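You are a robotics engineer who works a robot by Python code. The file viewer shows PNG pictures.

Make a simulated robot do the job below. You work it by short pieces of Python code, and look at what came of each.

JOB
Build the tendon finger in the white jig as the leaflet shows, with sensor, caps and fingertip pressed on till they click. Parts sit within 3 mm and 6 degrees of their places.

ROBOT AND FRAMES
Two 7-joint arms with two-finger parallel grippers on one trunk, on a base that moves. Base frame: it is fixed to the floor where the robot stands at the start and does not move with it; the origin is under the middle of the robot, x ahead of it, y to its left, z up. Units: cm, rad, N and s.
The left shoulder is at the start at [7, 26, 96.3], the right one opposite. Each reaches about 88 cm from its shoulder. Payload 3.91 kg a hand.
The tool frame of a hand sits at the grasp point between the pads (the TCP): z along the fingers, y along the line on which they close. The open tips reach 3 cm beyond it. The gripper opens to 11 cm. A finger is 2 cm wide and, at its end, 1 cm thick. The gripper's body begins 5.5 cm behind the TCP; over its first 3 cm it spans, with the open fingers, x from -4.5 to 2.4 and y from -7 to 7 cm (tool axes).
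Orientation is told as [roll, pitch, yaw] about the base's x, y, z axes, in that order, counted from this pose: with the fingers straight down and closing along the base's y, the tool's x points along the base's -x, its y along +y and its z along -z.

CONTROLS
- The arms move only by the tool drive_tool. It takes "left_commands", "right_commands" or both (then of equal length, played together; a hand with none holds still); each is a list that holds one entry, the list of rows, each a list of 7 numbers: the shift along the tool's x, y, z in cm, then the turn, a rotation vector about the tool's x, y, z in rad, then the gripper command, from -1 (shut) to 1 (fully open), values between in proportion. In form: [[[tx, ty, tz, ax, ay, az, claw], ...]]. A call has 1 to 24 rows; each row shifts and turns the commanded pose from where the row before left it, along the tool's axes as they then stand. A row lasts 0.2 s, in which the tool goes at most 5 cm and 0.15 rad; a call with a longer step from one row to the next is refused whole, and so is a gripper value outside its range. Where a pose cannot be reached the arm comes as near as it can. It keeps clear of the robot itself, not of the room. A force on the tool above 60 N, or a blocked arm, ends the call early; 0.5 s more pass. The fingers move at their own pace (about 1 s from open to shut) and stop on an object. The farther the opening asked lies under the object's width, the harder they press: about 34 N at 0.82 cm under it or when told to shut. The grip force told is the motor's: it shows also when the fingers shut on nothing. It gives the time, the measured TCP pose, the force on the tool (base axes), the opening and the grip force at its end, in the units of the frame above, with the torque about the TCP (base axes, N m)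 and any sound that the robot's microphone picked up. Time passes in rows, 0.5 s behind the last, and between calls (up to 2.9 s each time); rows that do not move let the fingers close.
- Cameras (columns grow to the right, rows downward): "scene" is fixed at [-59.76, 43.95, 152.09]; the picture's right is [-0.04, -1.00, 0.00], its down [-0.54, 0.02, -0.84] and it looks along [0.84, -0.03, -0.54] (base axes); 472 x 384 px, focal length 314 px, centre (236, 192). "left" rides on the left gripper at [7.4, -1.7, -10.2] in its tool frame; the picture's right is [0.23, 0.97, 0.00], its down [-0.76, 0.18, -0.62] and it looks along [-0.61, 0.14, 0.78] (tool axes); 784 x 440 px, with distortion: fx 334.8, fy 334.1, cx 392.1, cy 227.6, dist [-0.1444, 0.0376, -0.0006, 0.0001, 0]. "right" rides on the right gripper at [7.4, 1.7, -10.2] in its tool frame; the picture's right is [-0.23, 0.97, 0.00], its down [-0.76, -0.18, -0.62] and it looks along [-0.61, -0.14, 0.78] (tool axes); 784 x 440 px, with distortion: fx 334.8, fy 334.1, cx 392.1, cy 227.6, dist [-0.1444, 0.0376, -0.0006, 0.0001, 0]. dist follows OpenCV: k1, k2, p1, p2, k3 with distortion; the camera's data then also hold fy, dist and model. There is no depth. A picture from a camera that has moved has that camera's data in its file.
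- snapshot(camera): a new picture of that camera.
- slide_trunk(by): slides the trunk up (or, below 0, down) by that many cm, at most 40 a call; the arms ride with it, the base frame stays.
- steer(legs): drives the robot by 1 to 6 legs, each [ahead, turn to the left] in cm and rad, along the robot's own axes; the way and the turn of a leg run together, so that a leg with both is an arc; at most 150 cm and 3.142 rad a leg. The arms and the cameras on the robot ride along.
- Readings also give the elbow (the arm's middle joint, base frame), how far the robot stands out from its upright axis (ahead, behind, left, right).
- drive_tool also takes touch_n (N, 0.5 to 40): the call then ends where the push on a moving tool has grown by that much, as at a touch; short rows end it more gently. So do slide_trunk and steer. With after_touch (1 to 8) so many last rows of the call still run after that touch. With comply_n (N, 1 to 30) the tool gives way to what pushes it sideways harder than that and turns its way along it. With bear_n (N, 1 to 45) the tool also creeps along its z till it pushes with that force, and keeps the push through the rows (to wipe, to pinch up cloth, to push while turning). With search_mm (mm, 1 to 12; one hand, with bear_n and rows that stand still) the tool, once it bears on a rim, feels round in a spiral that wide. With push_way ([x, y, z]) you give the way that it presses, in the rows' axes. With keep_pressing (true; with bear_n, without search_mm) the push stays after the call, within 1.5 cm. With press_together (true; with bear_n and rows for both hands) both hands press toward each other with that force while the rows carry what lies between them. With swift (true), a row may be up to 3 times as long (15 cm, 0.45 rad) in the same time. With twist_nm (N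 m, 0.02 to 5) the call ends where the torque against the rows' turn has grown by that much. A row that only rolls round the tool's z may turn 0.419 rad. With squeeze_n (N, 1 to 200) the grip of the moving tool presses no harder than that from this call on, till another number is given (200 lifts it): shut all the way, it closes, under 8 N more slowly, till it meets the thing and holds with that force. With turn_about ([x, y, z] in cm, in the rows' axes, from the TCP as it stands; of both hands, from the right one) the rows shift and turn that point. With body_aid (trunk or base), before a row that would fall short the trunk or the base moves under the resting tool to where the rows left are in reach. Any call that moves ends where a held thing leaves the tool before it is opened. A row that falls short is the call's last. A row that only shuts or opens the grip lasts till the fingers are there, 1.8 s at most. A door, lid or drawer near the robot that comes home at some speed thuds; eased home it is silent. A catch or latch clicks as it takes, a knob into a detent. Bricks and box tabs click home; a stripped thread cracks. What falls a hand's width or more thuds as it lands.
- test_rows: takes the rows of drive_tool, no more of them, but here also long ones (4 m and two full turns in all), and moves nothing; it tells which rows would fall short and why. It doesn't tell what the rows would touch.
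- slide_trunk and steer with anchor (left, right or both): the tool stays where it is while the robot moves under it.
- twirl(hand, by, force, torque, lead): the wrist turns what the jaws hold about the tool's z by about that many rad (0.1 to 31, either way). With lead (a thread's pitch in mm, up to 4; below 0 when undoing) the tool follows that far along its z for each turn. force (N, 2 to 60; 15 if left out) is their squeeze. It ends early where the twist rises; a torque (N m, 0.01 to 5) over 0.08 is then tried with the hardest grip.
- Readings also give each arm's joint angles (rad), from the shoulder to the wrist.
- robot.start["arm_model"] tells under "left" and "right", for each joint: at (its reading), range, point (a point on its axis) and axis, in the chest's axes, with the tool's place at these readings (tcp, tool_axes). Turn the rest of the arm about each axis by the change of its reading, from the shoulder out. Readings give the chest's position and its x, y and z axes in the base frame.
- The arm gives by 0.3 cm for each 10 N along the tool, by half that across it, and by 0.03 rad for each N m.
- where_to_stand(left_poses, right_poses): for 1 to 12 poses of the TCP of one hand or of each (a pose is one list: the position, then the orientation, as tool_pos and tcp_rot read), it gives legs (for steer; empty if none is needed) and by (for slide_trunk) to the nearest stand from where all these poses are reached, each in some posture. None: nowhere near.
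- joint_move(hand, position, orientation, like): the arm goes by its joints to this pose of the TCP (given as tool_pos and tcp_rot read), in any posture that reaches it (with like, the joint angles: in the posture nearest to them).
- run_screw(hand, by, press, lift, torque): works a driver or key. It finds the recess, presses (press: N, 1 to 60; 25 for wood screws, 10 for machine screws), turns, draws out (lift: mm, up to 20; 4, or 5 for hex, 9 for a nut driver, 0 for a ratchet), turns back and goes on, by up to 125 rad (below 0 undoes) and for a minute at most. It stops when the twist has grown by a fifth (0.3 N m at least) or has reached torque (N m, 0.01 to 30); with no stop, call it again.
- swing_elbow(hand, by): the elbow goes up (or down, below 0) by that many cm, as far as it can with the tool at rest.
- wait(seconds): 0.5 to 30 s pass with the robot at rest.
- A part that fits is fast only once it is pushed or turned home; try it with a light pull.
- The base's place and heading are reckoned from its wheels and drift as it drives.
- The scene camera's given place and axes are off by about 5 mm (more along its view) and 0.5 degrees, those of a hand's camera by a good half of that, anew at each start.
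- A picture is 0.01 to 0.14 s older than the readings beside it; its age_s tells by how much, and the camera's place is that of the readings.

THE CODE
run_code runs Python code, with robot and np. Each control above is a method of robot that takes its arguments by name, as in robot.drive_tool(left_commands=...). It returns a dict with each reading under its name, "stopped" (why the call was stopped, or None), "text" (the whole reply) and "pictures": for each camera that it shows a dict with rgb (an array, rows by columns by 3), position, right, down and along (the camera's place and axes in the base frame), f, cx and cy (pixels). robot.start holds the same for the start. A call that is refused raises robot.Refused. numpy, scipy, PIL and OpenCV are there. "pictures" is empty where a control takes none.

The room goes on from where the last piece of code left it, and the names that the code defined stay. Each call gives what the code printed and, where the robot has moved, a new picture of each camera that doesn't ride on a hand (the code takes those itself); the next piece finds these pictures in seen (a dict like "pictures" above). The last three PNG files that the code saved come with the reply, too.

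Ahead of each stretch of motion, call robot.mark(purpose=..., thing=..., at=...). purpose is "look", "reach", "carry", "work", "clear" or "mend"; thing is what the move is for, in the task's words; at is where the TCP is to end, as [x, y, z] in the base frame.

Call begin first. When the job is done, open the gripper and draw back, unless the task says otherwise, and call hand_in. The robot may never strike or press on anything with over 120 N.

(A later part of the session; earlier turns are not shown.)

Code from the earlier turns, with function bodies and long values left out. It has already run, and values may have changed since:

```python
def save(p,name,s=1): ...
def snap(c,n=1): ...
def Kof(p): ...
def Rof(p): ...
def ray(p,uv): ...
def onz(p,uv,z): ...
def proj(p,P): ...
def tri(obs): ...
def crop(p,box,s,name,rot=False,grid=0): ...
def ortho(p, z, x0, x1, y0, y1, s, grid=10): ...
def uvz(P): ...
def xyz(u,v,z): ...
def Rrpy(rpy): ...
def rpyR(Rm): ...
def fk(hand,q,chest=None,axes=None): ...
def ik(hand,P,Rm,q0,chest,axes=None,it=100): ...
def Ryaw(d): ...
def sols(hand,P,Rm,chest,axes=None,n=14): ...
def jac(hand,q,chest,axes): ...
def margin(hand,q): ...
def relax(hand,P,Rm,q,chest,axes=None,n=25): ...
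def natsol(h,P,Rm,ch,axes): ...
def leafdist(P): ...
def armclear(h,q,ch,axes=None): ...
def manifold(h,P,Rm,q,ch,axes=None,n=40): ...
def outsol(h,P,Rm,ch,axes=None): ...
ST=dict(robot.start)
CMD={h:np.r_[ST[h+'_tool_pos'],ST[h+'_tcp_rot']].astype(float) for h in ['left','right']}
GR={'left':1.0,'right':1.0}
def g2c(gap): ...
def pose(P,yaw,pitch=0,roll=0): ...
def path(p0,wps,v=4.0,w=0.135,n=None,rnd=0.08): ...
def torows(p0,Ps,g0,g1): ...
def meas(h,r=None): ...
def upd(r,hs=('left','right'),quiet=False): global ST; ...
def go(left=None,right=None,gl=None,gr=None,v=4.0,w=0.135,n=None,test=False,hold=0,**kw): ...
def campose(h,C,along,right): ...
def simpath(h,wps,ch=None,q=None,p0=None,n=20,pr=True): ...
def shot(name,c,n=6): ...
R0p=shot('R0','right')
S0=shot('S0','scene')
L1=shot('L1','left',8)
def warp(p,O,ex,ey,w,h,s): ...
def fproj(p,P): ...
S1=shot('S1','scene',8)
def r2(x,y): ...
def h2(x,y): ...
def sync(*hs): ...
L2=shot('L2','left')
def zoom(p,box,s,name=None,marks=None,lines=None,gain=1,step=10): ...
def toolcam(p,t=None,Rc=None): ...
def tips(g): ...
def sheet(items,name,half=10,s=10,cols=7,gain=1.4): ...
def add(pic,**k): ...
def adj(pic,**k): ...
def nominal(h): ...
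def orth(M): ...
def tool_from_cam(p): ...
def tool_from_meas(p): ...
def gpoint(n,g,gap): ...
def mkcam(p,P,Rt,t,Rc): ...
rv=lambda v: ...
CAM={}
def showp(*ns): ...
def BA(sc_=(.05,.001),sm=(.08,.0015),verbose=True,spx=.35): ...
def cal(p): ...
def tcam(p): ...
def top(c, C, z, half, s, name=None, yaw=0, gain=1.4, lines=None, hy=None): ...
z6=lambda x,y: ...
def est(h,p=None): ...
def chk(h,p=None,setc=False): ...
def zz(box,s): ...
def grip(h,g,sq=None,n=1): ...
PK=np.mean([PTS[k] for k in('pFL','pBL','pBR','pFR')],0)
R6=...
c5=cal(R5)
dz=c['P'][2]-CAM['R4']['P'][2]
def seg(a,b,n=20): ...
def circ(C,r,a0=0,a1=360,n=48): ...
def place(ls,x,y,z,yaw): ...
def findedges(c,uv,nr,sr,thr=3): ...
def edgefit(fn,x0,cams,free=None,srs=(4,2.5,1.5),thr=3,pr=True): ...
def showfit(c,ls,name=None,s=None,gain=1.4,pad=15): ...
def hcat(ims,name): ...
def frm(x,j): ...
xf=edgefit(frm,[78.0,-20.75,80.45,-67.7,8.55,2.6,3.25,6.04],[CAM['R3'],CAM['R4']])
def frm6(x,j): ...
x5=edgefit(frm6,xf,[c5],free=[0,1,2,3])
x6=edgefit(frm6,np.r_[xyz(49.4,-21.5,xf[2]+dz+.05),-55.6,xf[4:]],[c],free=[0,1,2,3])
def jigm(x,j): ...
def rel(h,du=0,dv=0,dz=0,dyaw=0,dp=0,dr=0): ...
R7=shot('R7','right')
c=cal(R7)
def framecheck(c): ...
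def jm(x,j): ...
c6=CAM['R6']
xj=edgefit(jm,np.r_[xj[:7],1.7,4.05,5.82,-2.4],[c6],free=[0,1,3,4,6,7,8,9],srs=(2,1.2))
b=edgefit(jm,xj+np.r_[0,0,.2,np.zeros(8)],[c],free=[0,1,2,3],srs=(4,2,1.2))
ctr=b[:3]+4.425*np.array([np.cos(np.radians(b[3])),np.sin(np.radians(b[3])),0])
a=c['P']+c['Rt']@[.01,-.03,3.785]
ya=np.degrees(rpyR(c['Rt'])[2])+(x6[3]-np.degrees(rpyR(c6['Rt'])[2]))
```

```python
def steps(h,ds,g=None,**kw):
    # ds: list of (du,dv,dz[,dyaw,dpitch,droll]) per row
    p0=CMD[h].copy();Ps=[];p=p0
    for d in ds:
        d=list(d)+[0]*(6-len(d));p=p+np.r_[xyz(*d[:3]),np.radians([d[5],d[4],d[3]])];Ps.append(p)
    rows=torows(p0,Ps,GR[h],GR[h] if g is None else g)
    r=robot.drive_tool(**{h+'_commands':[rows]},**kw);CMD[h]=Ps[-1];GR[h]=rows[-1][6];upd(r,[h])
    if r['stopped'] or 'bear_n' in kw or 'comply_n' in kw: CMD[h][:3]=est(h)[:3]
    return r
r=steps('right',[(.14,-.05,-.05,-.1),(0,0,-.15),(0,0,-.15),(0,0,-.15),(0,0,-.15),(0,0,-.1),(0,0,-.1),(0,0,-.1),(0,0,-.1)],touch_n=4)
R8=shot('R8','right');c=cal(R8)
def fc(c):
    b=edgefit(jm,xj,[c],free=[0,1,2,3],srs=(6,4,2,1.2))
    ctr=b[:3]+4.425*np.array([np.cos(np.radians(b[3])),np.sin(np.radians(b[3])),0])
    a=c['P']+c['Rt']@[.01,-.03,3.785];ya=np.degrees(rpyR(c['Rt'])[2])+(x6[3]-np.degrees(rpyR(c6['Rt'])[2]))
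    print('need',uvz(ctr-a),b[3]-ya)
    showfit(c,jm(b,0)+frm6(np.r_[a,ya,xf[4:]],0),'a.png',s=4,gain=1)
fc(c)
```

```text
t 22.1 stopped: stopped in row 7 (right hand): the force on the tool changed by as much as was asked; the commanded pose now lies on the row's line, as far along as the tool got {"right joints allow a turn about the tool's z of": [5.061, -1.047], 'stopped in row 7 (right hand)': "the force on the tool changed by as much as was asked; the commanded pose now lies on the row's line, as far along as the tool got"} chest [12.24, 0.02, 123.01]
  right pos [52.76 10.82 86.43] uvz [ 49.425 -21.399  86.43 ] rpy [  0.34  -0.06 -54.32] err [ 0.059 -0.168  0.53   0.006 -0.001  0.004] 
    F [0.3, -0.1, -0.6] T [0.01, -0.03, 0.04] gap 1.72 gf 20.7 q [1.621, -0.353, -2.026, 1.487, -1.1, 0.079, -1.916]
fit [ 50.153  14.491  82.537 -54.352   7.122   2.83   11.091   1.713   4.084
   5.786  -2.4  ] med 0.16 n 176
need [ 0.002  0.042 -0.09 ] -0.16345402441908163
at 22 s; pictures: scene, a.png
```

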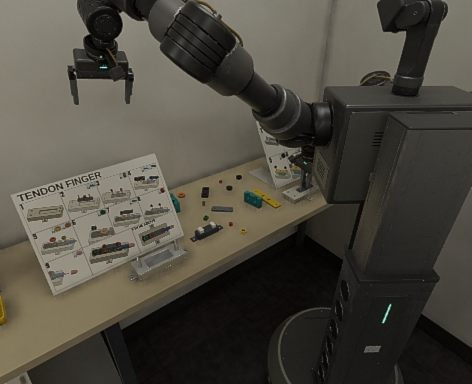

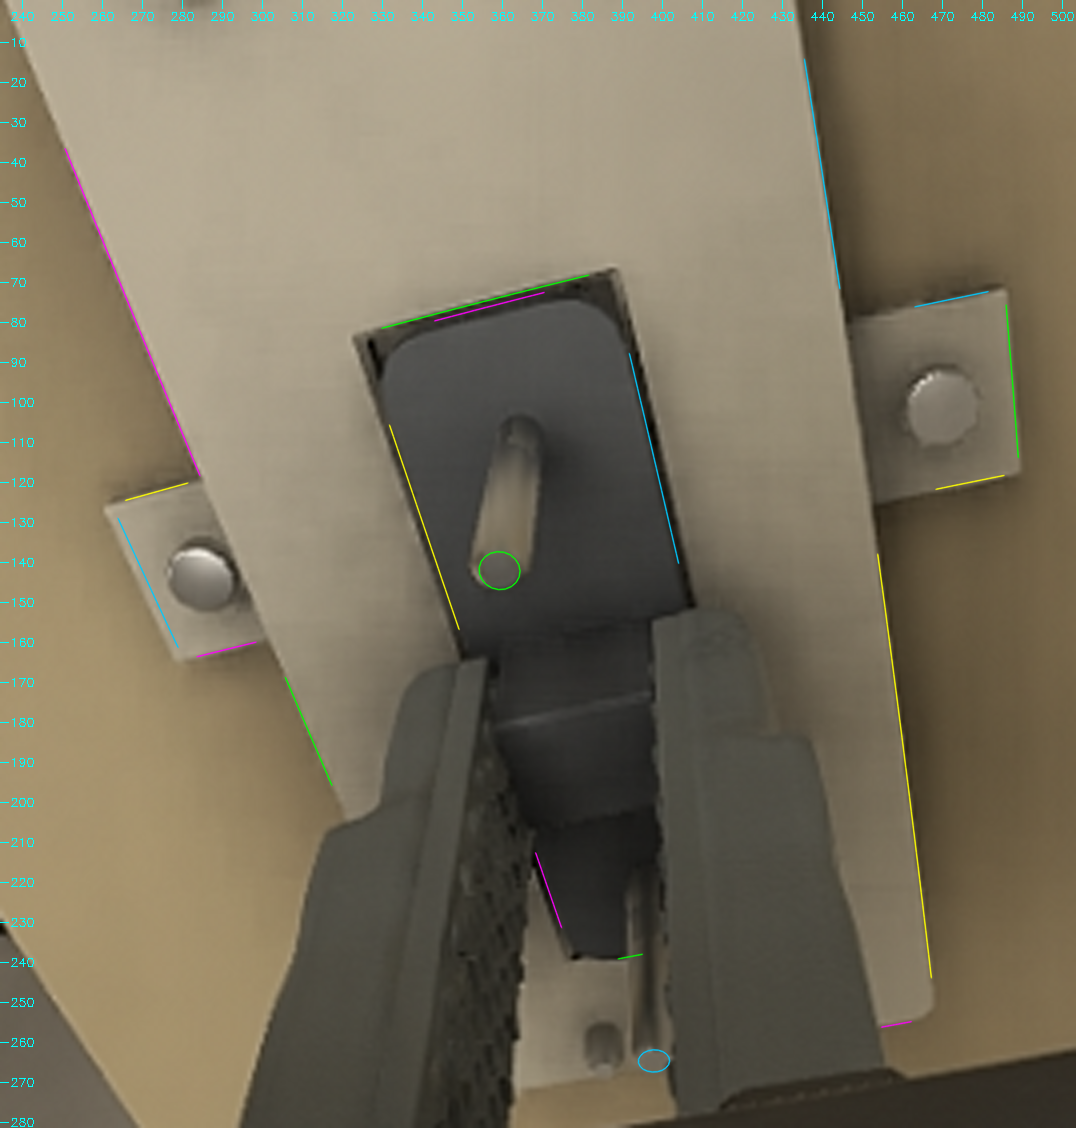

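```python
robot.mark(purpose='clear',thing='finger frame',at=[53.2,10.0,93.0])
grip('right',g2c(3.6))
go(right=[rel('right',0,0,4),rel('right',0,-.8,6.8)],v=3)
R9=shot('R9','right');zoom(R9,(220,0,540,280),4,'a.png',gain=1.1)
S2=shot('S2','scene',6)
def armov(S_,p,box,s):
    t,Rt,pts,ax=fk(p['hand'],p['q'],p['chest'],p['axes']);ls=[]
    for P,r_ in [(pts[4],5),(pts[5],4),(pts[3],7)]:
        a=np.linspace(0,6.3,40);ls.append(fproj(S_,P+r_*(np.outer(np.cos(a),S_['right'])+np.outer(np.sin(a),S_['down']))))
    ls.append(fproj(S_,np.r_[pts[1:],[t]]));ls.append(fproj(S_,[pts[4]-5*ax[4],pts[4]+5*ax[4]]));ls.append(fproj(S_,[pts[5]-5*ax[5],pts[5]+5*ax[5]]))
    return zoom(S_,box,s,lines=ls,marks=fproj(S_,p['position']),gain=1.8)
hcat([armov(S2,L2,(50,0,170,115),7),armov(S0,R0p,(330,55,450,170),7)],'b.png')
hcat([armov(S1,L1,(70,105,210,230),8)],'c.png')
```

```text
t 22.7 stopped: None {'left_mean force': [-0.03, -0.23, -0.28], 'right_mean force': [-0.01, -0.03, -0.15], "right joints allow a turn about the tool's z of": [5.061, -1.047]} chest [12.24, 0.03, 123.01]
  right pos [52.77 10.86 86.44] uvz [ 49.456 -21.372  86.44 ] rpy [  0.46  -0.06 -54.77] err [ 0.008  0.007  0.028  0.008 -0.001 -0.004] 
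    F [0.3, -0.5, -0.1] T [-0.02, 0.02, -0.02] gap 3.61 gf 0.1 q [1.62, -0.351, -2.025, 1.485, -1.101, 0.077, -1.909]
t 24.0 stopped: None {"right joints allow a turn about the tool's z of": [4.887, -1.222]} chest [12.24, 0.02, 123.01]
  right pos [53.37 10.08 93.31] uvz [ 49.5   -22.355  93.31 ] rpy [  0.46  -0.06 -54.77] err [ 0.149 -0.117  0.098  0.008 -0.001 -0.004] 
    F [1.0, 0.3, 0.7] T [0.01, 0.01, -0.02] gap 3.61 gf 0.2 q [1.754, -0.298, -1.915, 1.585, -1.168, 0.162, -1.869]
at 24 s; pictures: scene, a.png, b.png, c.png
```

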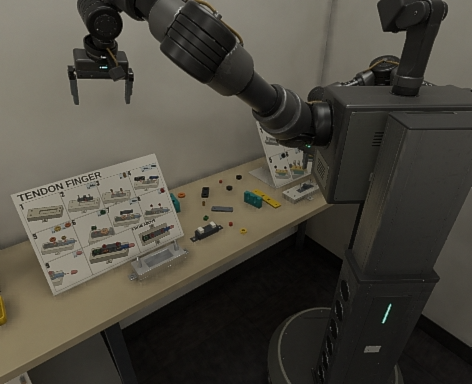

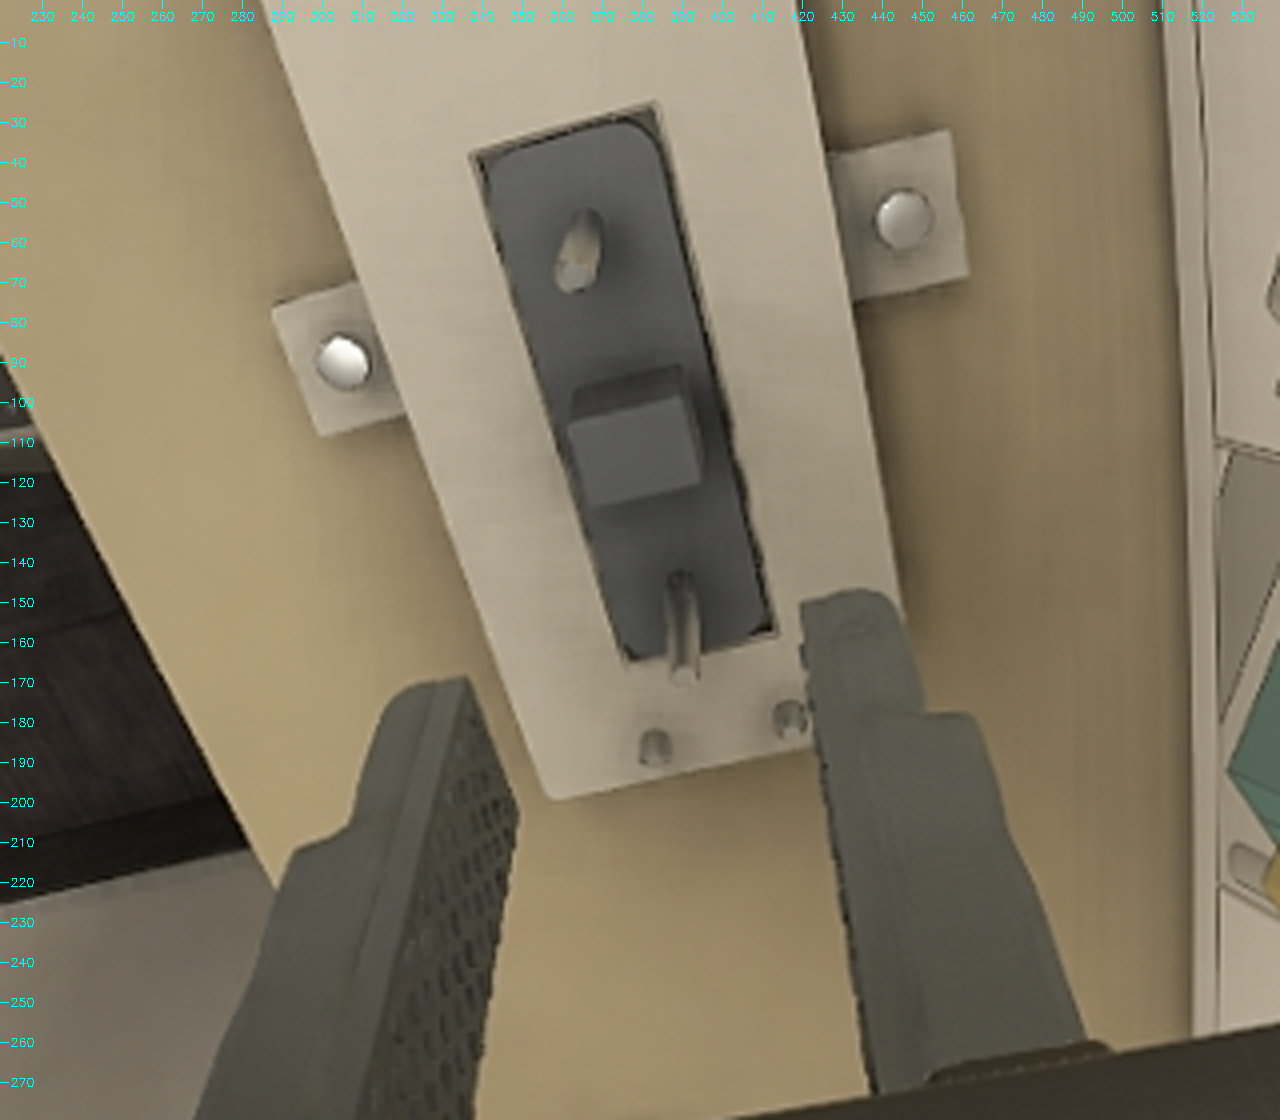

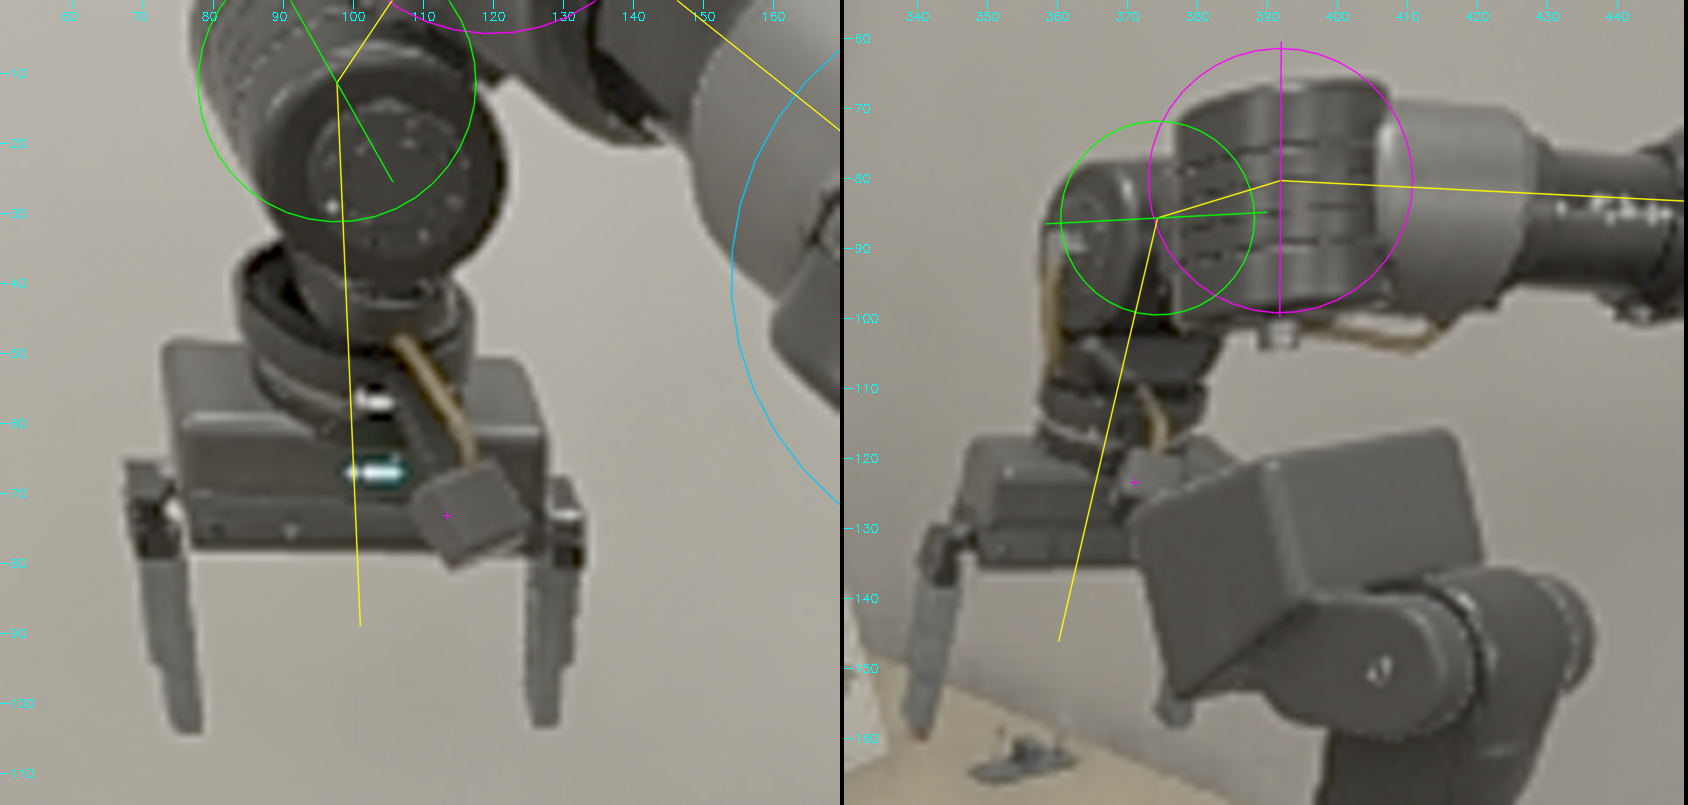

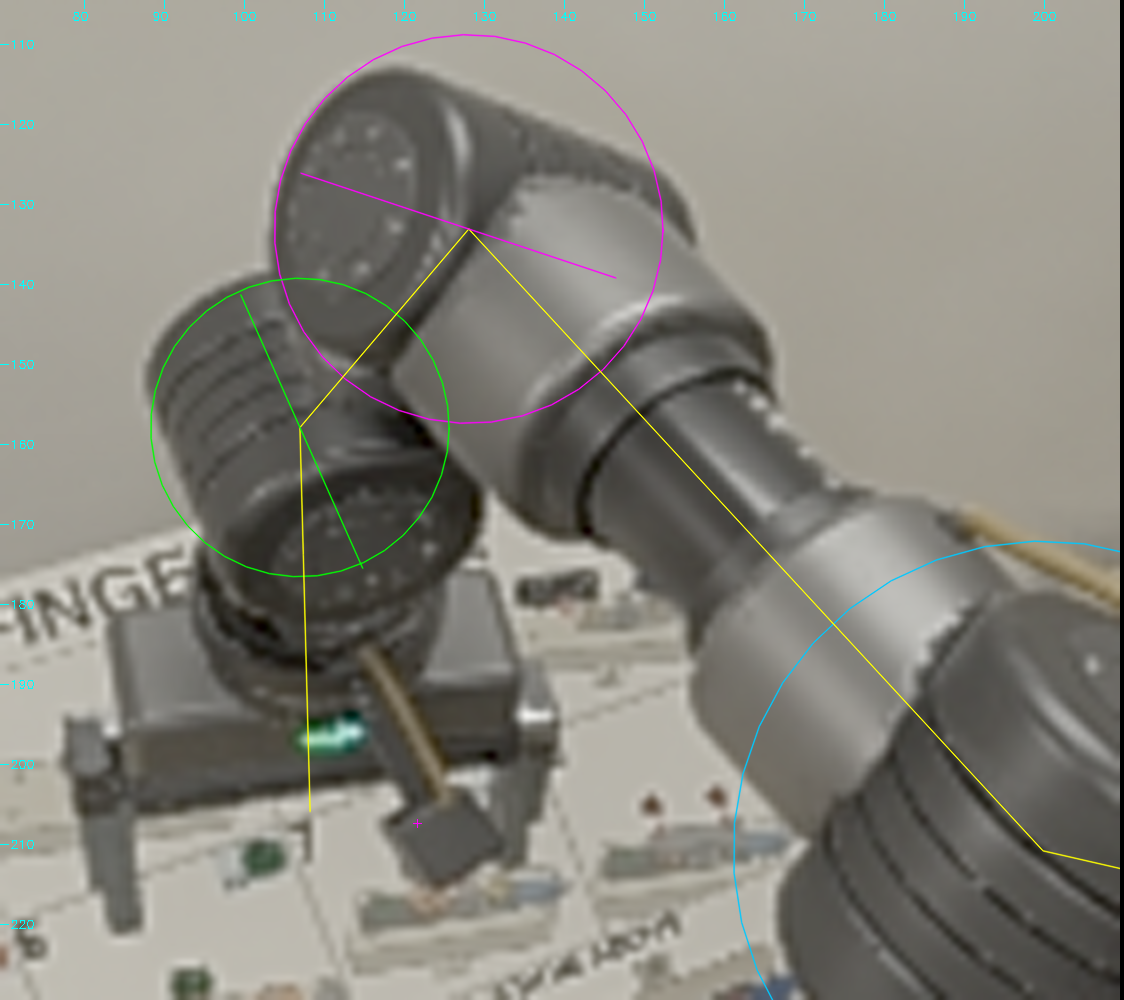

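```python
c0=CAM['L0'];c2=CAM['L2']
TR,e=tri([(c0,(763,295)),(c2,h2(474,88))]);print('TR',uvz(TR),e,'TL',uvz(onz(c2,h2(1274,101),TR[2])))
B2=onz(c0,(784-620/4-.5,300-581/4-.5),81.8);print('bush2',B2,uvz(B2))
def cyl(C,a,r,l0,l1,n=14,m=4):
    a=a/np.linalg.norm(a);e=np.cross(a,[.3,.5,.8]);e/=np.linalg.norm(e);f=np.cross(a,e);t=np.linspace(0,6.28,n,endpoint=False)
    return np.concatenate([C+l*a+r*(np.outer(np.cos(t),e)+np.outer(np.sin(t),f)) for l in np.linspace(l0,l1,m)])
def cloud(h,q,ch,ax=None):
    t,Rt,p,a=fk(h,q,np.array(ch),ax)
    body=np.array([[x,y,z] for x in(-4.5,2.4) for y in (-6,0,6) for z in (-5.5,-10)]+[[x,y,3] for x in (-1,1) for y in(-3,3)]+[[9.3,y,z] for y in(-3.5,3.5) for z in(-9,-13)])@Rt.T+t
    return np.concatenate([cyl(p[3],a[3],5.8,-7,7),cyl(p[4],p[3]-p[4],4.2,0,23,m=12),cyl(p[4],a[4],3.8,-5,5),cyl(p[5],a[5],3.3,-4.5,4.5),cyl(t,Rt[:,2],3.8,-17,-10),body])
def obst(P):
    p=uvz(P).reshape(-1,3);out=[];T=uvz(TR)
    for (a,b,v0,v1) in [((54.3,80),(T[0]+.3,T[2]),T[1]-.3,76.5),((58,80),(72.5,106.5),-55,-14.3),((74,80),(62,94),43,46)]:
        a=np.array(a);b=np.array(b);d=b-a
        t=np.clip(((p[:,[0,2]]-a)@d)/(d@d),0,1);e=np.linalg.norm(p[:,[0,2]]-a-t[:,None]*d,axis=1)
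        dv=np.maximum(0,np.maximum(v0-p[:,1],p[:,1]-v1));out.append(np.hypot(e,dv).min())
    out.append((91.3-p[:,0]).min());return np.round(out,1)
ch=np.array(ST['chest position'])
def tippose(Ptip,yaw,pitch=0,roll=0,d=3.0):
    p=pose(Ptip,yaw,pitch,roll);p[:3]-=Rrpy(p[3:])[:,2]*d;return p
for yaw,pt in [(-55,0),(-55,15),(-55,28),(35,0),(35,8),(0,10),(-20,12),(-20,18)]:
    p=tippose([B2[0],B2[1],80.7],yaw,pt);q=outsol('left',p[:3],Rrpy(p[3:]),ch)
    print(yaw,pt)
    if q is None:continue
    M=manifold('left',p[:3],Rrpy(p[3:]),q,ch)
    for qq in M[::max(1,len(M)//5)]:print('   ',qq.round(2),round(margin('left',qq),2),obst(cloud('left',qq,ch)))
```

```text
TR [ 70.16   34.408 106.463] [0.079, 0.079] TL [ 68.916  76.386 106.463]
bush2 [40.035 79.156 81.8  ] [78.197 41.878 81.8  ]
-55 0
    [ 0.18  1.3  -0.06  0.75 -1.46 -0.28 -0.19] 0.01 [ 0.8 46.6  1.4  7.1]
    [ 0.29  1.4  -0.5   0.86 -1.31  0.01 -0.03] 0.15 [ 1.7 49.3  1.4  7.1]
    [ 0.57  1.46 -0.97  0.93 -1.19  0.16  0.08] 0.27 [ 2.1 50.1  1.4  7.1]
    [ 0.92  1.48 -1.43  0.97 -1.11  0.23  0.15] 0.35 [ 2.4 49.3  1.4  7.1]
    [ 1.29  1.48 -1.89  1.   -1.05  0.29  0.21] 0.42 [ 2.4 48.7  1.4  7.1]
    [ 1.66  1.47 -2.35  1.03 -0.97  0.34  0.27] 0.22 [ 2.4 48.2  1.4  7.1]
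-55 15
    [ 0.17  1.31 -0.19  1.02 -1.45 -0.47  0.1 ] 0.02 [ 0.9 46.8  1.5  7.1]
    [ 0.39  1.41 -0.66  1.08 -1.32 -0.27  0.21] 0.14 [ 1.4 45.7  1.5  7.1]
    [ 0.73  1.45 -1.13  1.11 -1.24 -0.16  0.27] 0.22 [ 1.8 44.7  1.5  7.1]
    [ 1.1   1.46 -1.59  1.14 -1.18 -0.09  0.32] 0.29 [ 2.1 44.   1.5  7.1]
    [ 1.46  1.45 -2.05  1.16 -1.11 -0.03  0.38] 0.35 [ 2.4 43.3  1.5  7.1]
    [ 1.8   1.41 -2.52  1.19 -1.02  0.05  0.46] 0.04 [ 2.5 42.5  1.5  7.1]
-55 28
    [ 0.47  1.32 -0.68  1.11 -1.45 -0.58  0.33] 0.01 [ 0.4 41.4  1.7  6.7]
    [ 0.71  1.36 -1.06  1.14 -1.38 -0.46  0.39] 0.09 [ 0.6 40.4  1.7  6.5]
    [ 0.98  1.38 -1.44  1.17 -1.32 -0.37  0.44] 0.15 [ 1.2 39.6  1.7  6.4]
    [ 1.25  1.37 -1.82  1.19 -1.25 -0.3   0.5 ] 0.21 [ 1.9 38.7  1.7  6.4]
    [ 1.52  1.35 -2.2   1.22 -1.18 -0.21  0.56] 0.29 [ 2.8 37.9  1.7  6.4]
35 0
    [ 0.18  1.3  -0.06  0.75 -1.46 -0.28  1.38] 0.01 [ 0.8 46.6  3.3  8.1]
    [ 0.29  1.4  -0.49  0.86 -1.31  0.01  1.54] 0.15 [ 1.7 49.3  3.3  8.5]
    [ 0.56  1.46 -0.96  0.93 -1.19  0.16  1.65] 0.27 [ 2.1 50.1  3.3  8.4]
    [ 0.92  1.48 -1.43  0.97 -1.11  0.23  1.72] 0.35 [ 2.4 49.3  3.3  8.2]
    [ 1.29  1.48 -1.88  1.   -1.05  0.29  1.78] 0.42 [ 2.4 48.7  3.3  8. ]
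    [ 1.66  1.47 -2.34  1.03 -0.97  0.34  1.84] 0.22 [ 2.4 48.2  3.3  7.9]
35 8
    [ 1.1   1.05 -1.91  0.06 -1.39  0.68  1.26] 0.02 [ 1.6 32.6  3.3  3.2]
    [ 1.11  1.12 -1.69  0.16 -1.41  0.44  1.25] 0.06 [ 1.9 36.2  3.3  3.2]
    [ 1.1   1.21 -1.58  0.36 -1.39  0.33  1.34] 0.08 [ 2.4 40.   3.3  3.9]
    [ 1.18  1.27 -1.78  0.54 -1.29  0.42  1.5 ] 0.17 [ 2.7 41.4  3.3  5. ]
    [ 1.31  1.29 -2.03  0.65 -1.19  0.51  1.63] 0.28 [ 3.  41.8  3.3  5. ]
    [ 1.45  1.3  -2.29  0.74 -1.07  0.58  1.75] 0.28 [ 3.1 41.9  3.3  4.9]
    [ 1.6   1.29 -2.55  0.82 -0.94  0.64  1.87] 0.02 [ 3.3 41.9  3.3  4.7]
0 10
    [ 0.91  1.26 -1.08  0.51 -1.45 -0.09  0.78] 0.01 [ 2.2 42.4  3.6  4.2]
    [ 1.01  1.28 -1.35  0.59 -1.4   0.07  0.87] 0.07 [ 2.6 43.6  3.6  4.2]
    [ 1.14  1.3  -1.63  0.67 -1.32  0.2   0.96] 0.14 [ 2.9 43.2  3.6  4.2]
    [ 1.28  1.31 -1.9   0.74 -1.24  0.3   1.06] 0.22 [ 3.2 42.9  3.6  4.2]
    [ 1.44  1.31 -2.18  0.8  -1.15  0.39  1.15] 0.32 [ 3.4 42.5  3.6  4.2]
    [ 1.59  1.29 -2.45  0.87 -1.04  0.47  1.25] 0.12 [ 3.5 42.1  3.6  4.2]
-20 12
    [ 0.76  1.3  -0.91  0.7  -1.45 -0.2   0.56] 0.02 [ 1.8 44.4  2.5  4.1]
    [ 0.9   1.33 -1.19  0.75 -1.39 -0.07  0.63] 0.08 [ 2.3 45.3  2.5  4.1]
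    [ 1.06  1.34 -1.48  0.8  -1.33  0.04  0.7 ] 0.14 [ 2.8 45.2  2.5  4.1]
    [ 1.23  1.35 -1.76  0.85 -1.26  0.13  0.77] 0.21 [ 3.1 44.6  2.5  4.1]
    [ 1.4   1.34 -2.05  0.89 -1.19  0.22  0.84] 0.28 [ 3.2 44.   2.5  4.1]
    [ 1.57  1.32 -2.33  0.94 -1.1   0.3   0.92] 0.24 [ 3.5 43.4  2.5  4.1]
-20 18
    [ 1.    1.25 -1.29  0.63 -1.45 -0.15  0.6 ] 0.02 [ 2.3 42.2  2.6  3.4]
    [ 1.08  1.25 -1.47  0.67 -1.41 -0.06  0.65] 0.06 [ 2.8 42.2  2.6  3.4]
    [ 1.17  1.26 -1.66  0.71 -1.37  0.03  0.71] 0.1 [ 3.1 41.7  2.6  3.4]
    [ 1.26  1.26 -1.85  0.75 -1.32  0.11  0.76] 0.15 [ 3.4 41.2  2.6  3.3]
    [ 1.36  1.26 -2.04  0.8  -1.26  0.19  0.82] 0.2 [ 3.6 40.8  2.6  3.2]
    [ 1.45  1.25 -2.22  0.84 -1.2   0.26  0.88] 0.27 [ 3.8 40.4  2.6  3.2]
    [ 1.54  1.23 -2.4   0.88 -1.13  0.33  0.95] 0.16 [ 4.1 39.9  2.6  3.3]
at 24 s; pictures: none, as the robot has not moved
```

```python
robot.mark(purpose='reach',thing='brass bush behind the leaflet',at=[40.0,79.2,83.6])
r=robot.slide_trunk(by=11);upd(r)
for h in('left','right'):CMD[h]=est(h)
wl=[pose(xyz(77,42.5,118),-45,-3,1),pose(xyz(80.3,41.5,106),-55),pose(xyz(79.3,41.8,92),-55)]
wr=[pose((61,-3,101),-130),pose((64.4,-9.7,91),-201)]
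def simclear(h,wps,n=16):
    ch=np.array(ST['chest position']);q=np.array(ST[h+'_joint angles']);ax=np.array(ST['chest axes'])
    for p in path(CMD[h],wps,n=n):
        q,e=ik(h,p[:3],Rrpy(p[3:]),q,ch,ax);q=relax(h,p[:3],Rrpy(p[3:]),q,ch,ax,n=2)
        print(uvz(p[:3]).round(1),q.round(2),'e%.3f m%.2f'%(e,margin(h,q)),obst(cloud(h,q,ch,ax)))
simclear('left',wl);simclear('right',wr,6)
go(left=wl,right=wr,test=True);
```

```text
t 25.9 stopped: None {} chest [12.33, -0.04, 134.0]
  left pos [ 20.26  74.83 142.22] uvz [ 59.517  49.676 142.22 ] rpy [  7.62 -25.5   22.46] err [-0.39   0.04  10.81   0.001 -0.002  0.001] 
    F [-0.3, -1.5, 0.1] T [-0.02, 0.0, 0.0] gap 10.98 gf 0.0 q [0.838, 2.552, -0.747, 1.543, -1.388, 0.592, 1.438]
  right pos [ 53.34  10.29 104.25] uvz [ 49.596 -22.165 104.25 ] rpy [  0.46  -0.06 -54.77] err [ 0.119  0.093 11.038  0.008 -0.001 -0.004] 
    F [0.7, 0.6, 0.2] T [-0.02, 0.02, 0.0] gap 3.61 gf 0.1 q [1.752, -0.3, -1.918, 1.578, -1.166, 0.164, -1.873]
[ 60.4  49.3 141. ] [ 0.8   2.55 -0.81  1.55 -1.3   0.64  1.41] e0.000 m0.01 [32.7 69.2 43.6 27.9]
[ 62.3  48.5 138.4] [ 0.76  2.51 -0.86  1.55 -1.23  0.68  1.33] e0.000 m0.05 [29.9 67.  41.  25.2]
[ 64.3  47.7 135.6] [ 0.69  2.46 -0.91  1.54 -1.17  0.71  1.23] e0.000 m0.11 [26.7 64.8 38.2 22.3]
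[ 66.4  46.9 132.8] [ 0.62  2.4  -0.94  1.52 -1.1   0.74  1.13] e0.000 m0.16 [23.5 62.7 35.5 19.5]
[ 68.4  46.  129.9] [ 0.52  2.34 -0.95  1.5  -1.03  0.76  1.04] e0.000 m0.22 [20.5 60.9 32.8 16.8]
[ 70.4  45.2 127.1] [ 0.41  2.29 -0.95  1.46 -0.96  0.77  0.95] e0.000 m0.28 [17.5 59.3 30.4 14.4]
[ 72.5  44.3 124.2] [ 0.28  2.23 -0.92  1.43 -0.9   0.78  0.86] e0.000 m0.33 [14.6 57.7 28.1 12.1]
[ 74.5  43.5 121.4] [ 0.13  2.18 -0.86  1.39 -0.85  0.77  0.77] e0.000 m0.38 [11.8 56.1 26.  10. ]
[ 76.4  42.8 118.4] [-0.02  2.13 -0.79  1.35 -0.8   0.75  0.69] e0.000 m0.43 [ 9.2 54.6 24.1  8.2]
[ 77.9  42.2 114.6] [-0.16  2.08 -0.71  1.31 -0.76  0.72  0.64] e0.000 m0.49 [ 6.7 53.3 21.8  7. ]
[ 79.   41.9 110.5] [-0.3   2.02 -0.62  1.27 -0.72  0.67  0.61] e0.000 m0.55 [ 5.6 52.3 19.5  6. ]
[ 79.9  41.6 106.4] [-0.47  1.95 -0.48  1.21 -0.7   0.63  0.57] e0.000 m0.61 [ 6.3 51.6 17.4  5.3]
[ 80.   41.6 102.1] [-0.65  1.89 -0.34  1.17 -0.67  0.59  0.56] e0.000 m0.51 [ 3.7 50.5 14.7  5.3]
[79.7 41.7 97.8] [-0.88  1.86 -0.19  1.13 -0.58  0.57  0.59] e0.000 m0.27 [ 3.5 49.2 11.7  5.6]
[79.4 41.8 93.9] [-1.14  1.86 -0.06  1.08 -0.42  0.57  0.68] e0.000 m0.01 [ 3.9 48.3  9.   5.9]
[79.3 41.8 92. ] [-1.15  1.93 -0.28  1.14 -0.13  0.58  0.89] e0.054 m0.00 [ 3.3 47.3  7.5  6.9]
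[ 49.3 -25.  103.6] [ 1.76 -0.25 -1.96  1.61 -1.13  0.16 -1.65] e0.000 m0.16 [53.5 14.8 62.6 35.6]
[ 48.8 -30.7 102.4] [ 1.76 -0.13 -2.03  1.65 -1.08  0.14 -1.25] e0.000 m0.27 [58.4 14.8 67.4 33.7]
[ 48.3 -36.9 101. ] [ 1.74 -0.01 -2.08  1.65 -1.05  0.12 -0.83] e0.000 m0.39 [66.4 14.2 75.7 33.1]
[ 47.8 -40.5  96.9] [ 1.64  0.06 -2.09  1.59 -1.05  0.06 -0.41] e0.000 m0.41 [70.5 12.7 78.9 33.6]
[ 47.4 -43.4  93. ] [ 1.54  0.11 -2.09  1.5  -1.05  0.   -0.05] e0.000 m0.42 [71.6 11.7 80.3 34.6]
[ 47.2 -44.9  91. ] [ 1.49  0.14 -2.08  1.45 -1.05 -0.02  0.12] e0.000 m0.42 [73.  10.7 81.8 36. ]
21 rows; left hand would fall short: row 21 (row 21: joint 1 at its end (1 is at the shoulder); short by 1.3 cm and 0.0 rad; another posture of the arm reaches the last pose; with body_aid the robot looks for a place from which the rows are in reach)
at 26 s; pictures: scene
```

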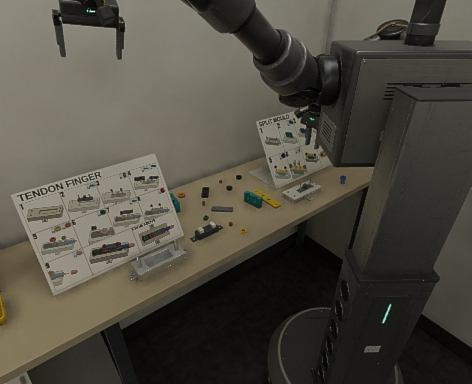

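```python
ch=np.array(ST['chest position']);q0=np.array(ST['left_joint angles'])
for P in [xyz(78,41,113),xyz(79.5,41,108)]:
    p=pose(P,-55);q=outsol('left',p[:3],Rrpy(p[3:]),ch)
    q,e=ik('left',p[:3],Rrpy(p[3:]),[1.7,1.4,-2.0,1.3,-1.2,.6,.3],ch)
    M=manifold('left',p[:3],Rrpy(p[3:]),q,ch)
    for qq in M[::4]:print('   ',qq.round(2),round(margin('left',qq),2))
    q=min(M,key=lambda a:abs(a[0]-1.45));print(q)
    for s in np.linspace(0,1,11):
        qq=q0+(q-q0)*s;t,Rt,_,_=fk('left',qq,ch);print(uvz(t).round(1),np.degrees(rpyR(Rt)).round(0),obst(cloud('left',qq,ch)))
```

```text
[ 2.28  1.36 -2.57  0.77 -1.47  0.32 -0.03] 0.0
[ 2.278  1.362 -2.566  0.774 -1.466  0.319 -0.031]
[ 59.5  49.5 142.3] [  7. -26.  22.] [34.2 70.2 44.9 29.1]
[ 60.   52.5 134. ] [  1. -25.  22.] [26.2 69.1 37.1 28.3]
[ 61.   53.2 125.7] [ -5. -23.  19.] [17.9 66.9 29.1 26.4]
[ 62.7  52.1 118. ] [ -9. -22.  14.] [10.  63.9 21.6 23.8]
[ 64.7  49.8 111.7] [-12. -21.   7.] [ 3.5 60.7 15.2 20.9]
[ 67.   46.9 106.9] [-13. -20.  -3.] [ 0.1 57.4 10.8 17.7]
[ 69.6  44.1 103.8] [-13. -19. -13.] [ 0.3 54.2  8.9 14.5]
[ 72.4  41.9 102.6] [-10. -17. -24.] [ 1.  51.8  9.8 11.4]
[ 75.5  40.7 103.2] [ -7. -13. -36.] [ 2.5 50.6 12.3  8.3]
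[ 78.7  40.6 105.7] [ -4.  -8. -46.] [ 5.2 50.7 16.1  5.6]
[ 81.7  41.6 110.3] [ -0.  -1. -55.] [ 8.3 52.4 21.3  3.5]
    [ 2.38  1.47 -2.57  0.94 -1.47  0.17  0.06] 0.0
[ 2.379  1.468 -2.566  0.942 -1.466  0.174  0.055]
[ 59.5  49.5 142.3] [  7. -26.  22.] [34.2 70.2 44.9 29.1]
[ 59.6  52.6 134.1] [  1. -24.  22.] [26.4 69.3 37.1 28.7]
[ 60.4  53.4 125.7] [ -4. -23.  19.] [18.2 67.2 29.2 27.2]
[ 61.8  52.3 118.1] [ -8. -22.  14.] [10.5 64.3 21.6 24.8]
[ 63.7  49.9 111.6] [-10. -20.   7.] [ 4.3 61.  15.1 21.9]
[ 66.   47.  106.7] [-11. -19.  -2.] [ 0.3 57.3 10.3 18.8]
[ 68.5  44.  103.5] [-11. -18. -13.] [ 0.3 53.9  8.  15.7]
[ 71.3  41.6 101.9] [ -9. -16. -24.] [ 0.4 51.4  8.6 12.6]
[ 74.2  40.2 102.1] [ -6. -13. -36.] [ 2.6 50.  10.8  9.7]
[ 77.2  40.  104. ] [ -3.  -7. -46.] [ 3.  49.9 14.   7.2]
[ 80.1  41.1 107.6] [ -0.  -0. -55.] [ 6.8 51.3 18.4  5.2]
at 26 s; pictures: none, as the robot has not moved
```

```python
res=[]
for u_,v_,z_ in [(79,41,103),(79,41,100),(79,41,96),(79,36,104),(79,36,98),(79,31,105),(79,31,98),(78,26,108)]:
    p=pose(xyz(u_,v_,z_),-55)
    for seed in ([.8,1.5,-1.3,1.2,-1.1,.3,.3],[.1,1.55,-.6,1.2,-1.1,.3,.3],[1.4,1.4,-1.9,1.2,-1.1,.3,.3]):
        q,e=ik('left',p[:3],Rrpy(p[3:]),seed,ch)
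        if e>1e-3:continue
        T=[];O=[]
        for s in np.linspace(0,1,21):
            qq=q0+(q-q0)*s;T.append(uvz(fk('left',qq,ch)[0]));O.append(obst(cloud('left',qq,ch)))
        print((u_,v_,z_),q.round(2),round(margin('left',q),2),np.min(O,0),T[10].round(0),T[15].round(0))
```

```text
(79, 41, 103) [ 1.01  1.53 -1.17  0.99 -1.43  0.07  0.07] 0.04 [ 3.2 50.8 14.6  6.3] [ 71.  50. 122.] [ 76.  47. 112.]
(79, 41, 103) [ 0.62  1.52 -0.72  0.97 -1.47  0.02  0.04] 0.0 [ 3.3 50.8 14.6  6. ] [ 74.  49. 126.] [ 78.  46. 115.]
(79, 41, 103) [ 1.63  1.54 -1.84  1.01 -1.39  0.11  0.09] 0.07 [ 0.1 50.8 12.   6.3] [ 68.  51. 115.] [ 73.  46. 106.]
(79, 41, 100) [ 0.95  1.51 -1.23  0.98 -1.32  0.12  0.09] 0.14 [ 1.9 50.8 12.6  6.3] [ 72.  50. 121.] [ 76.  47. 110.]
(79, 41, 100) [ 0.38  1.46 -0.47  0.92 -1.44 -0.03  0.  ] 0.03 [ 2.7 50.8 12.6  4.7] [ 77.  47. 127.] [ 80.  44. 114.]
(79, 41, 100) [ 1.54  1.52 -1.89  1.01 -1.27  0.18  0.13] 0.2 [ 0.1 50.8 10.8  6.3] [ 68.  51. 114.] [ 73.  46. 104.]
(79, 41, 96) [ 0.88  1.47 -1.29  0.95 -1.2   0.18  0.11] 0.27 [ 1.3 50.8 10.   6.3] [ 73.  50. 119.] [ 77.  46. 107.]
(79, 41, 96) [ 0.38  1.4  -0.52  0.85 -1.36 -0.03 -0.04] 0.1 [ 2.6 50.6 10.   3.9] [ 78.  47. 125.] [ 81.  45. 111.]
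(79, 41, 96) [ 1.4   1.48 -1.94  0.99 -1.1   0.27  0.2 ] 0.37 [ 0.  50.8  9.2  6.3] [ 69.  50. 113.] [ 74.  46. 102.]
(79, 36, 104) [ 1.1   1.54 -1.2   1.18 -1.47  0.03  0.26] 0.0 [ 2.8 45.9 16.2  6.3] [ 71.  48. 121.] [ 75.  43. 112.]
(79, 36, 104) [ 1.09  1.54 -1.2   1.18 -1.47  0.03  0.26] 0.0 [ 2.8 45.9 16.2  6.3] [ 71.  48. 121.] [ 75.  43. 112.]
(79, 36, 104) [ 1.66  1.54 -1.81  1.2  -1.44  0.06  0.27] 0.03 [ 0.3 45.9 12.6  6.3] [ 68.  48. 115.] [ 73.  42. 107.]
(79, 36, 98) [ 0.93  1.5  -1.24  1.16 -1.27  0.08  0.28] 0.2 [ 1.4 45.8 12.8  6.3] [ 72.  48. 120.] [ 77.  43. 108.]
(79, 36, 98) [ 0.35  1.43 -0.47  1.1  -1.4  -0.06  0.19] 0.06 [ 3.  45.8 12.8  4.5] [ 77.  45. 125.] [ 81.  41. 112.]
(79, 36, 98) [ 1.49  1.5  -1.88  1.18 -1.2   0.14  0.32] 0.27 [ 0.3 45.8 10.7  6.3] [ 69.  48. 113.] [ 74.  42. 103.]
(79, 31, 105) [ 1.73  1.51 -1.84  1.34 -1.47  0.03  0.45] 0.0 [ 0.2 41.  13.6  6.3] [ 68.  46. 114.] [ 73.  38. 107.]
(79, 31, 105) [ 1.73  1.51 -1.84  1.34 -1.47  0.03  0.45] 0.0 [ 0.2 41.  13.6  6.3] [ 68.  46. 114.] [ 73.  38. 107.]
(79, 31, 105) [ 1.73  1.51 -1.84  1.34 -1.47  0.03  0.45] 0.0 [ 0.2 41.  13.6  6.3] [ 68.  46. 114.] [ 73.  38. 107.]
(79, 31, 98) [ 0.95  1.46 -1.21  1.28 -1.3   0.01  0.42] 0.16 [ 1.5 40.8 15.3  6.3] [ 73.  46. 119.] [ 77.  40. 108.]
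(79, 31, 98) [ 0.41  1.39 -0.46  1.23 -1.47 -0.14  0.34] 0.0 [ 2.9 40.8 15.8  4.7] [ 77.  43. 124.] [ 80.  37. 112.]
(79, 31, 98) [ 1.49  1.47 -1.86  1.31 -1.21  0.08  0.47] 0.25 [ 0.1 40.8 11.9  6.3] [ 69.  46. 113.] [ 74.  39. 103.]
(78, 26, 108) [ 2.39  1.44 -2.51  1.54 -1.45  0.1   0.67] 0.02 [ 0.2 36.3 11.6  7.3] [ 66.  39. 108.] [ 72.  29. 104.]
(78, 26, 108) [-0.46  1.83  0.13  1.59 -1.22  0.22  0.74] 0.24 [ 8.6 36.5 23.4  5. ] [ 78.  34. 131.] [ 80.  28. 120.]
(78, 26, 108) [ 2.34  1.45 -2.45  1.54 -1.46  0.09  0.66] 0.0 [ 0.1 36.4 12.   7.3] [ 66.  39. 108.] [ 72.  30. 104.]
at 26 s; pictures: none, as the robot has not moved
```

```python
wl=[pose(xyz(77,42.5,118),-45,-3,1),pose(xyz(79.8,41.6,109),-55),pose(xyz(79.8,41.6,103.5),-55)]
t=go(left=wl,right=wr,test=True)
if 'every row' in t['text']:
    robot.mark(purpose='reach',thing='brass bush behind the leaflet',at=[40.0,79.2,83.6])
    go(left=wl,right=wr,gl=g2c(2.6),gr=g2c(4.0))
    L3=shot('L3','left');R10=shot('R10','right');chk('left',L3);chk('right',R10)
    save(L3,'a.png',2);save(R10,'b.png',2)
    q=np.array(ST['left_joint angles']);t_,Rt,_,_=fk('left',q,ch);print(ST['left_elbow'])
    for qq in manifold('left',t_,Rt,q,ch)[::3]:print('   ',qq.round(2),round(margin('left',qq),2),fk('left',qq,ch)[2][3].round(1),obst(cloud('left',qq,ch)))
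```

```text
21 rows; every row is in reach
t 30.7 stopped: None {"left joints allow a turn about the tool's z of": [4.538, -2.793], "right joints allow a turn about the tool's z of": [2.967, -3.316]} chest [12.17, -0.09, 133.99]
  left pos [ 41.65  79.6  103.54] uvz [ 79.774  41.315 103.54 ] rpy [  0.11   0.   -55.18] err [ 0.142 -0.248  0.04   0.002  0.    -0.003] 
    F [0.4, 0.6, 0.0] T [0.01, -0.02, -0.04] gap 2.56 gf 0.0 q [-0.527, 1.869, -0.326, 1.175, -0.812, 0.546, 0.468]
  right pos [64.54 -9.93 90.99] uvz [ 47.172 -45.153  90.99 ] rpy [   0.11    0.   -200.78] err [ 0.14  -0.23  -0.01   0.002  0.     0.004] 
    F [0.0, 0.5, 0.2] T [-0.01, -0.02, 0.0] gap 4.01 gf 0.0 q [1.384, 0.182, -1.864, 1.401, -1.22, -0.127, 0.017]
est left [ 41.569  79.584 103.565] [ 79.699  41.348 103.565] [  0.1    0.   -55.21] minus cmd [ 0.062 -0.264  0.065] [ 0.1   0.   -0.21]
est right [64.555 -9.836 90.99 ] [ 47.239 -45.084  90.99 ] [   0.08   -0.05 -200.71] minus cmd [ 0.155 -0.136 -0.01 ] [ 0.08 -0.05  0.29]
[27.14, 62.82, 141.11]
    [-1.11  1.64  0.85  0.96 -1.37  0.17  0.07] 0.04 [ 24.7  63.6 134.4] [ 4.3 51.2 15.6  5.5]
    [-0.89  1.65  0.57  0.98 -1.33  0.22  0.1 ] 0.14 [ 24.7  63.5 135. ] [ 4.3 51.2 15.6  5.5]
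    [-0.7   1.68  0.3   1.02 -1.26  0.28  0.15] 0.2 [ 24.9  63.5 136. ] [ 4.3 51.2 15.6  5.5]
    [-0.56  1.73  0.02  1.07 -1.15  0.38  0.23] 0.32 [ 25.2  63.3 137.6] [ 4.3 51.2 15.6  5.5]
    [-0.51  1.81 -0.2   1.13 -0.96  0.48  0.36] 0.5 [ 26.1  62.9 139.8] [ 4.3 51.2 15.6  5.5]
    [-0.54  1.9  -0.38  1.19 -0.73  0.57  0.52] 0.61 [ 27.5  62.2 142. ] [ 4.3 50.9 15.6  5.5]
    [-0.61  1.98 -0.52  1.24 -0.48  0.63  0.69] 0.55 [ 29.3  61.3 143.7] [ 4.3 50.7 15.6  5.5]
    [-0.69  2.06 -0.64  1.27 -0.21  0.66  0.86] 0.46 [ 31.4  60.3 144.7] [ 4.3 51.  15.6  5.5]
    [-0.8   2.12 -0.74  1.27  0.06  0.67  1.04] 0.36 [ 33.7  59.3 145. ] [ 4.3 50.  15.6  5.5]
    [-0.91  2.17 -0.84  1.26  0.33  0.65  1.21] 0.24 [ 36.   58.4 144.4] [ 4.3 48.  15.6  5.5]
    [-1.03  2.22 -0.94  1.22  0.59  0.61  1.38] 0.12 [ 38.1  57.7 143.1] [ 4.3 46.  15.6  5.5]
at 31 s; pictures: scene, a.png, b.png
```

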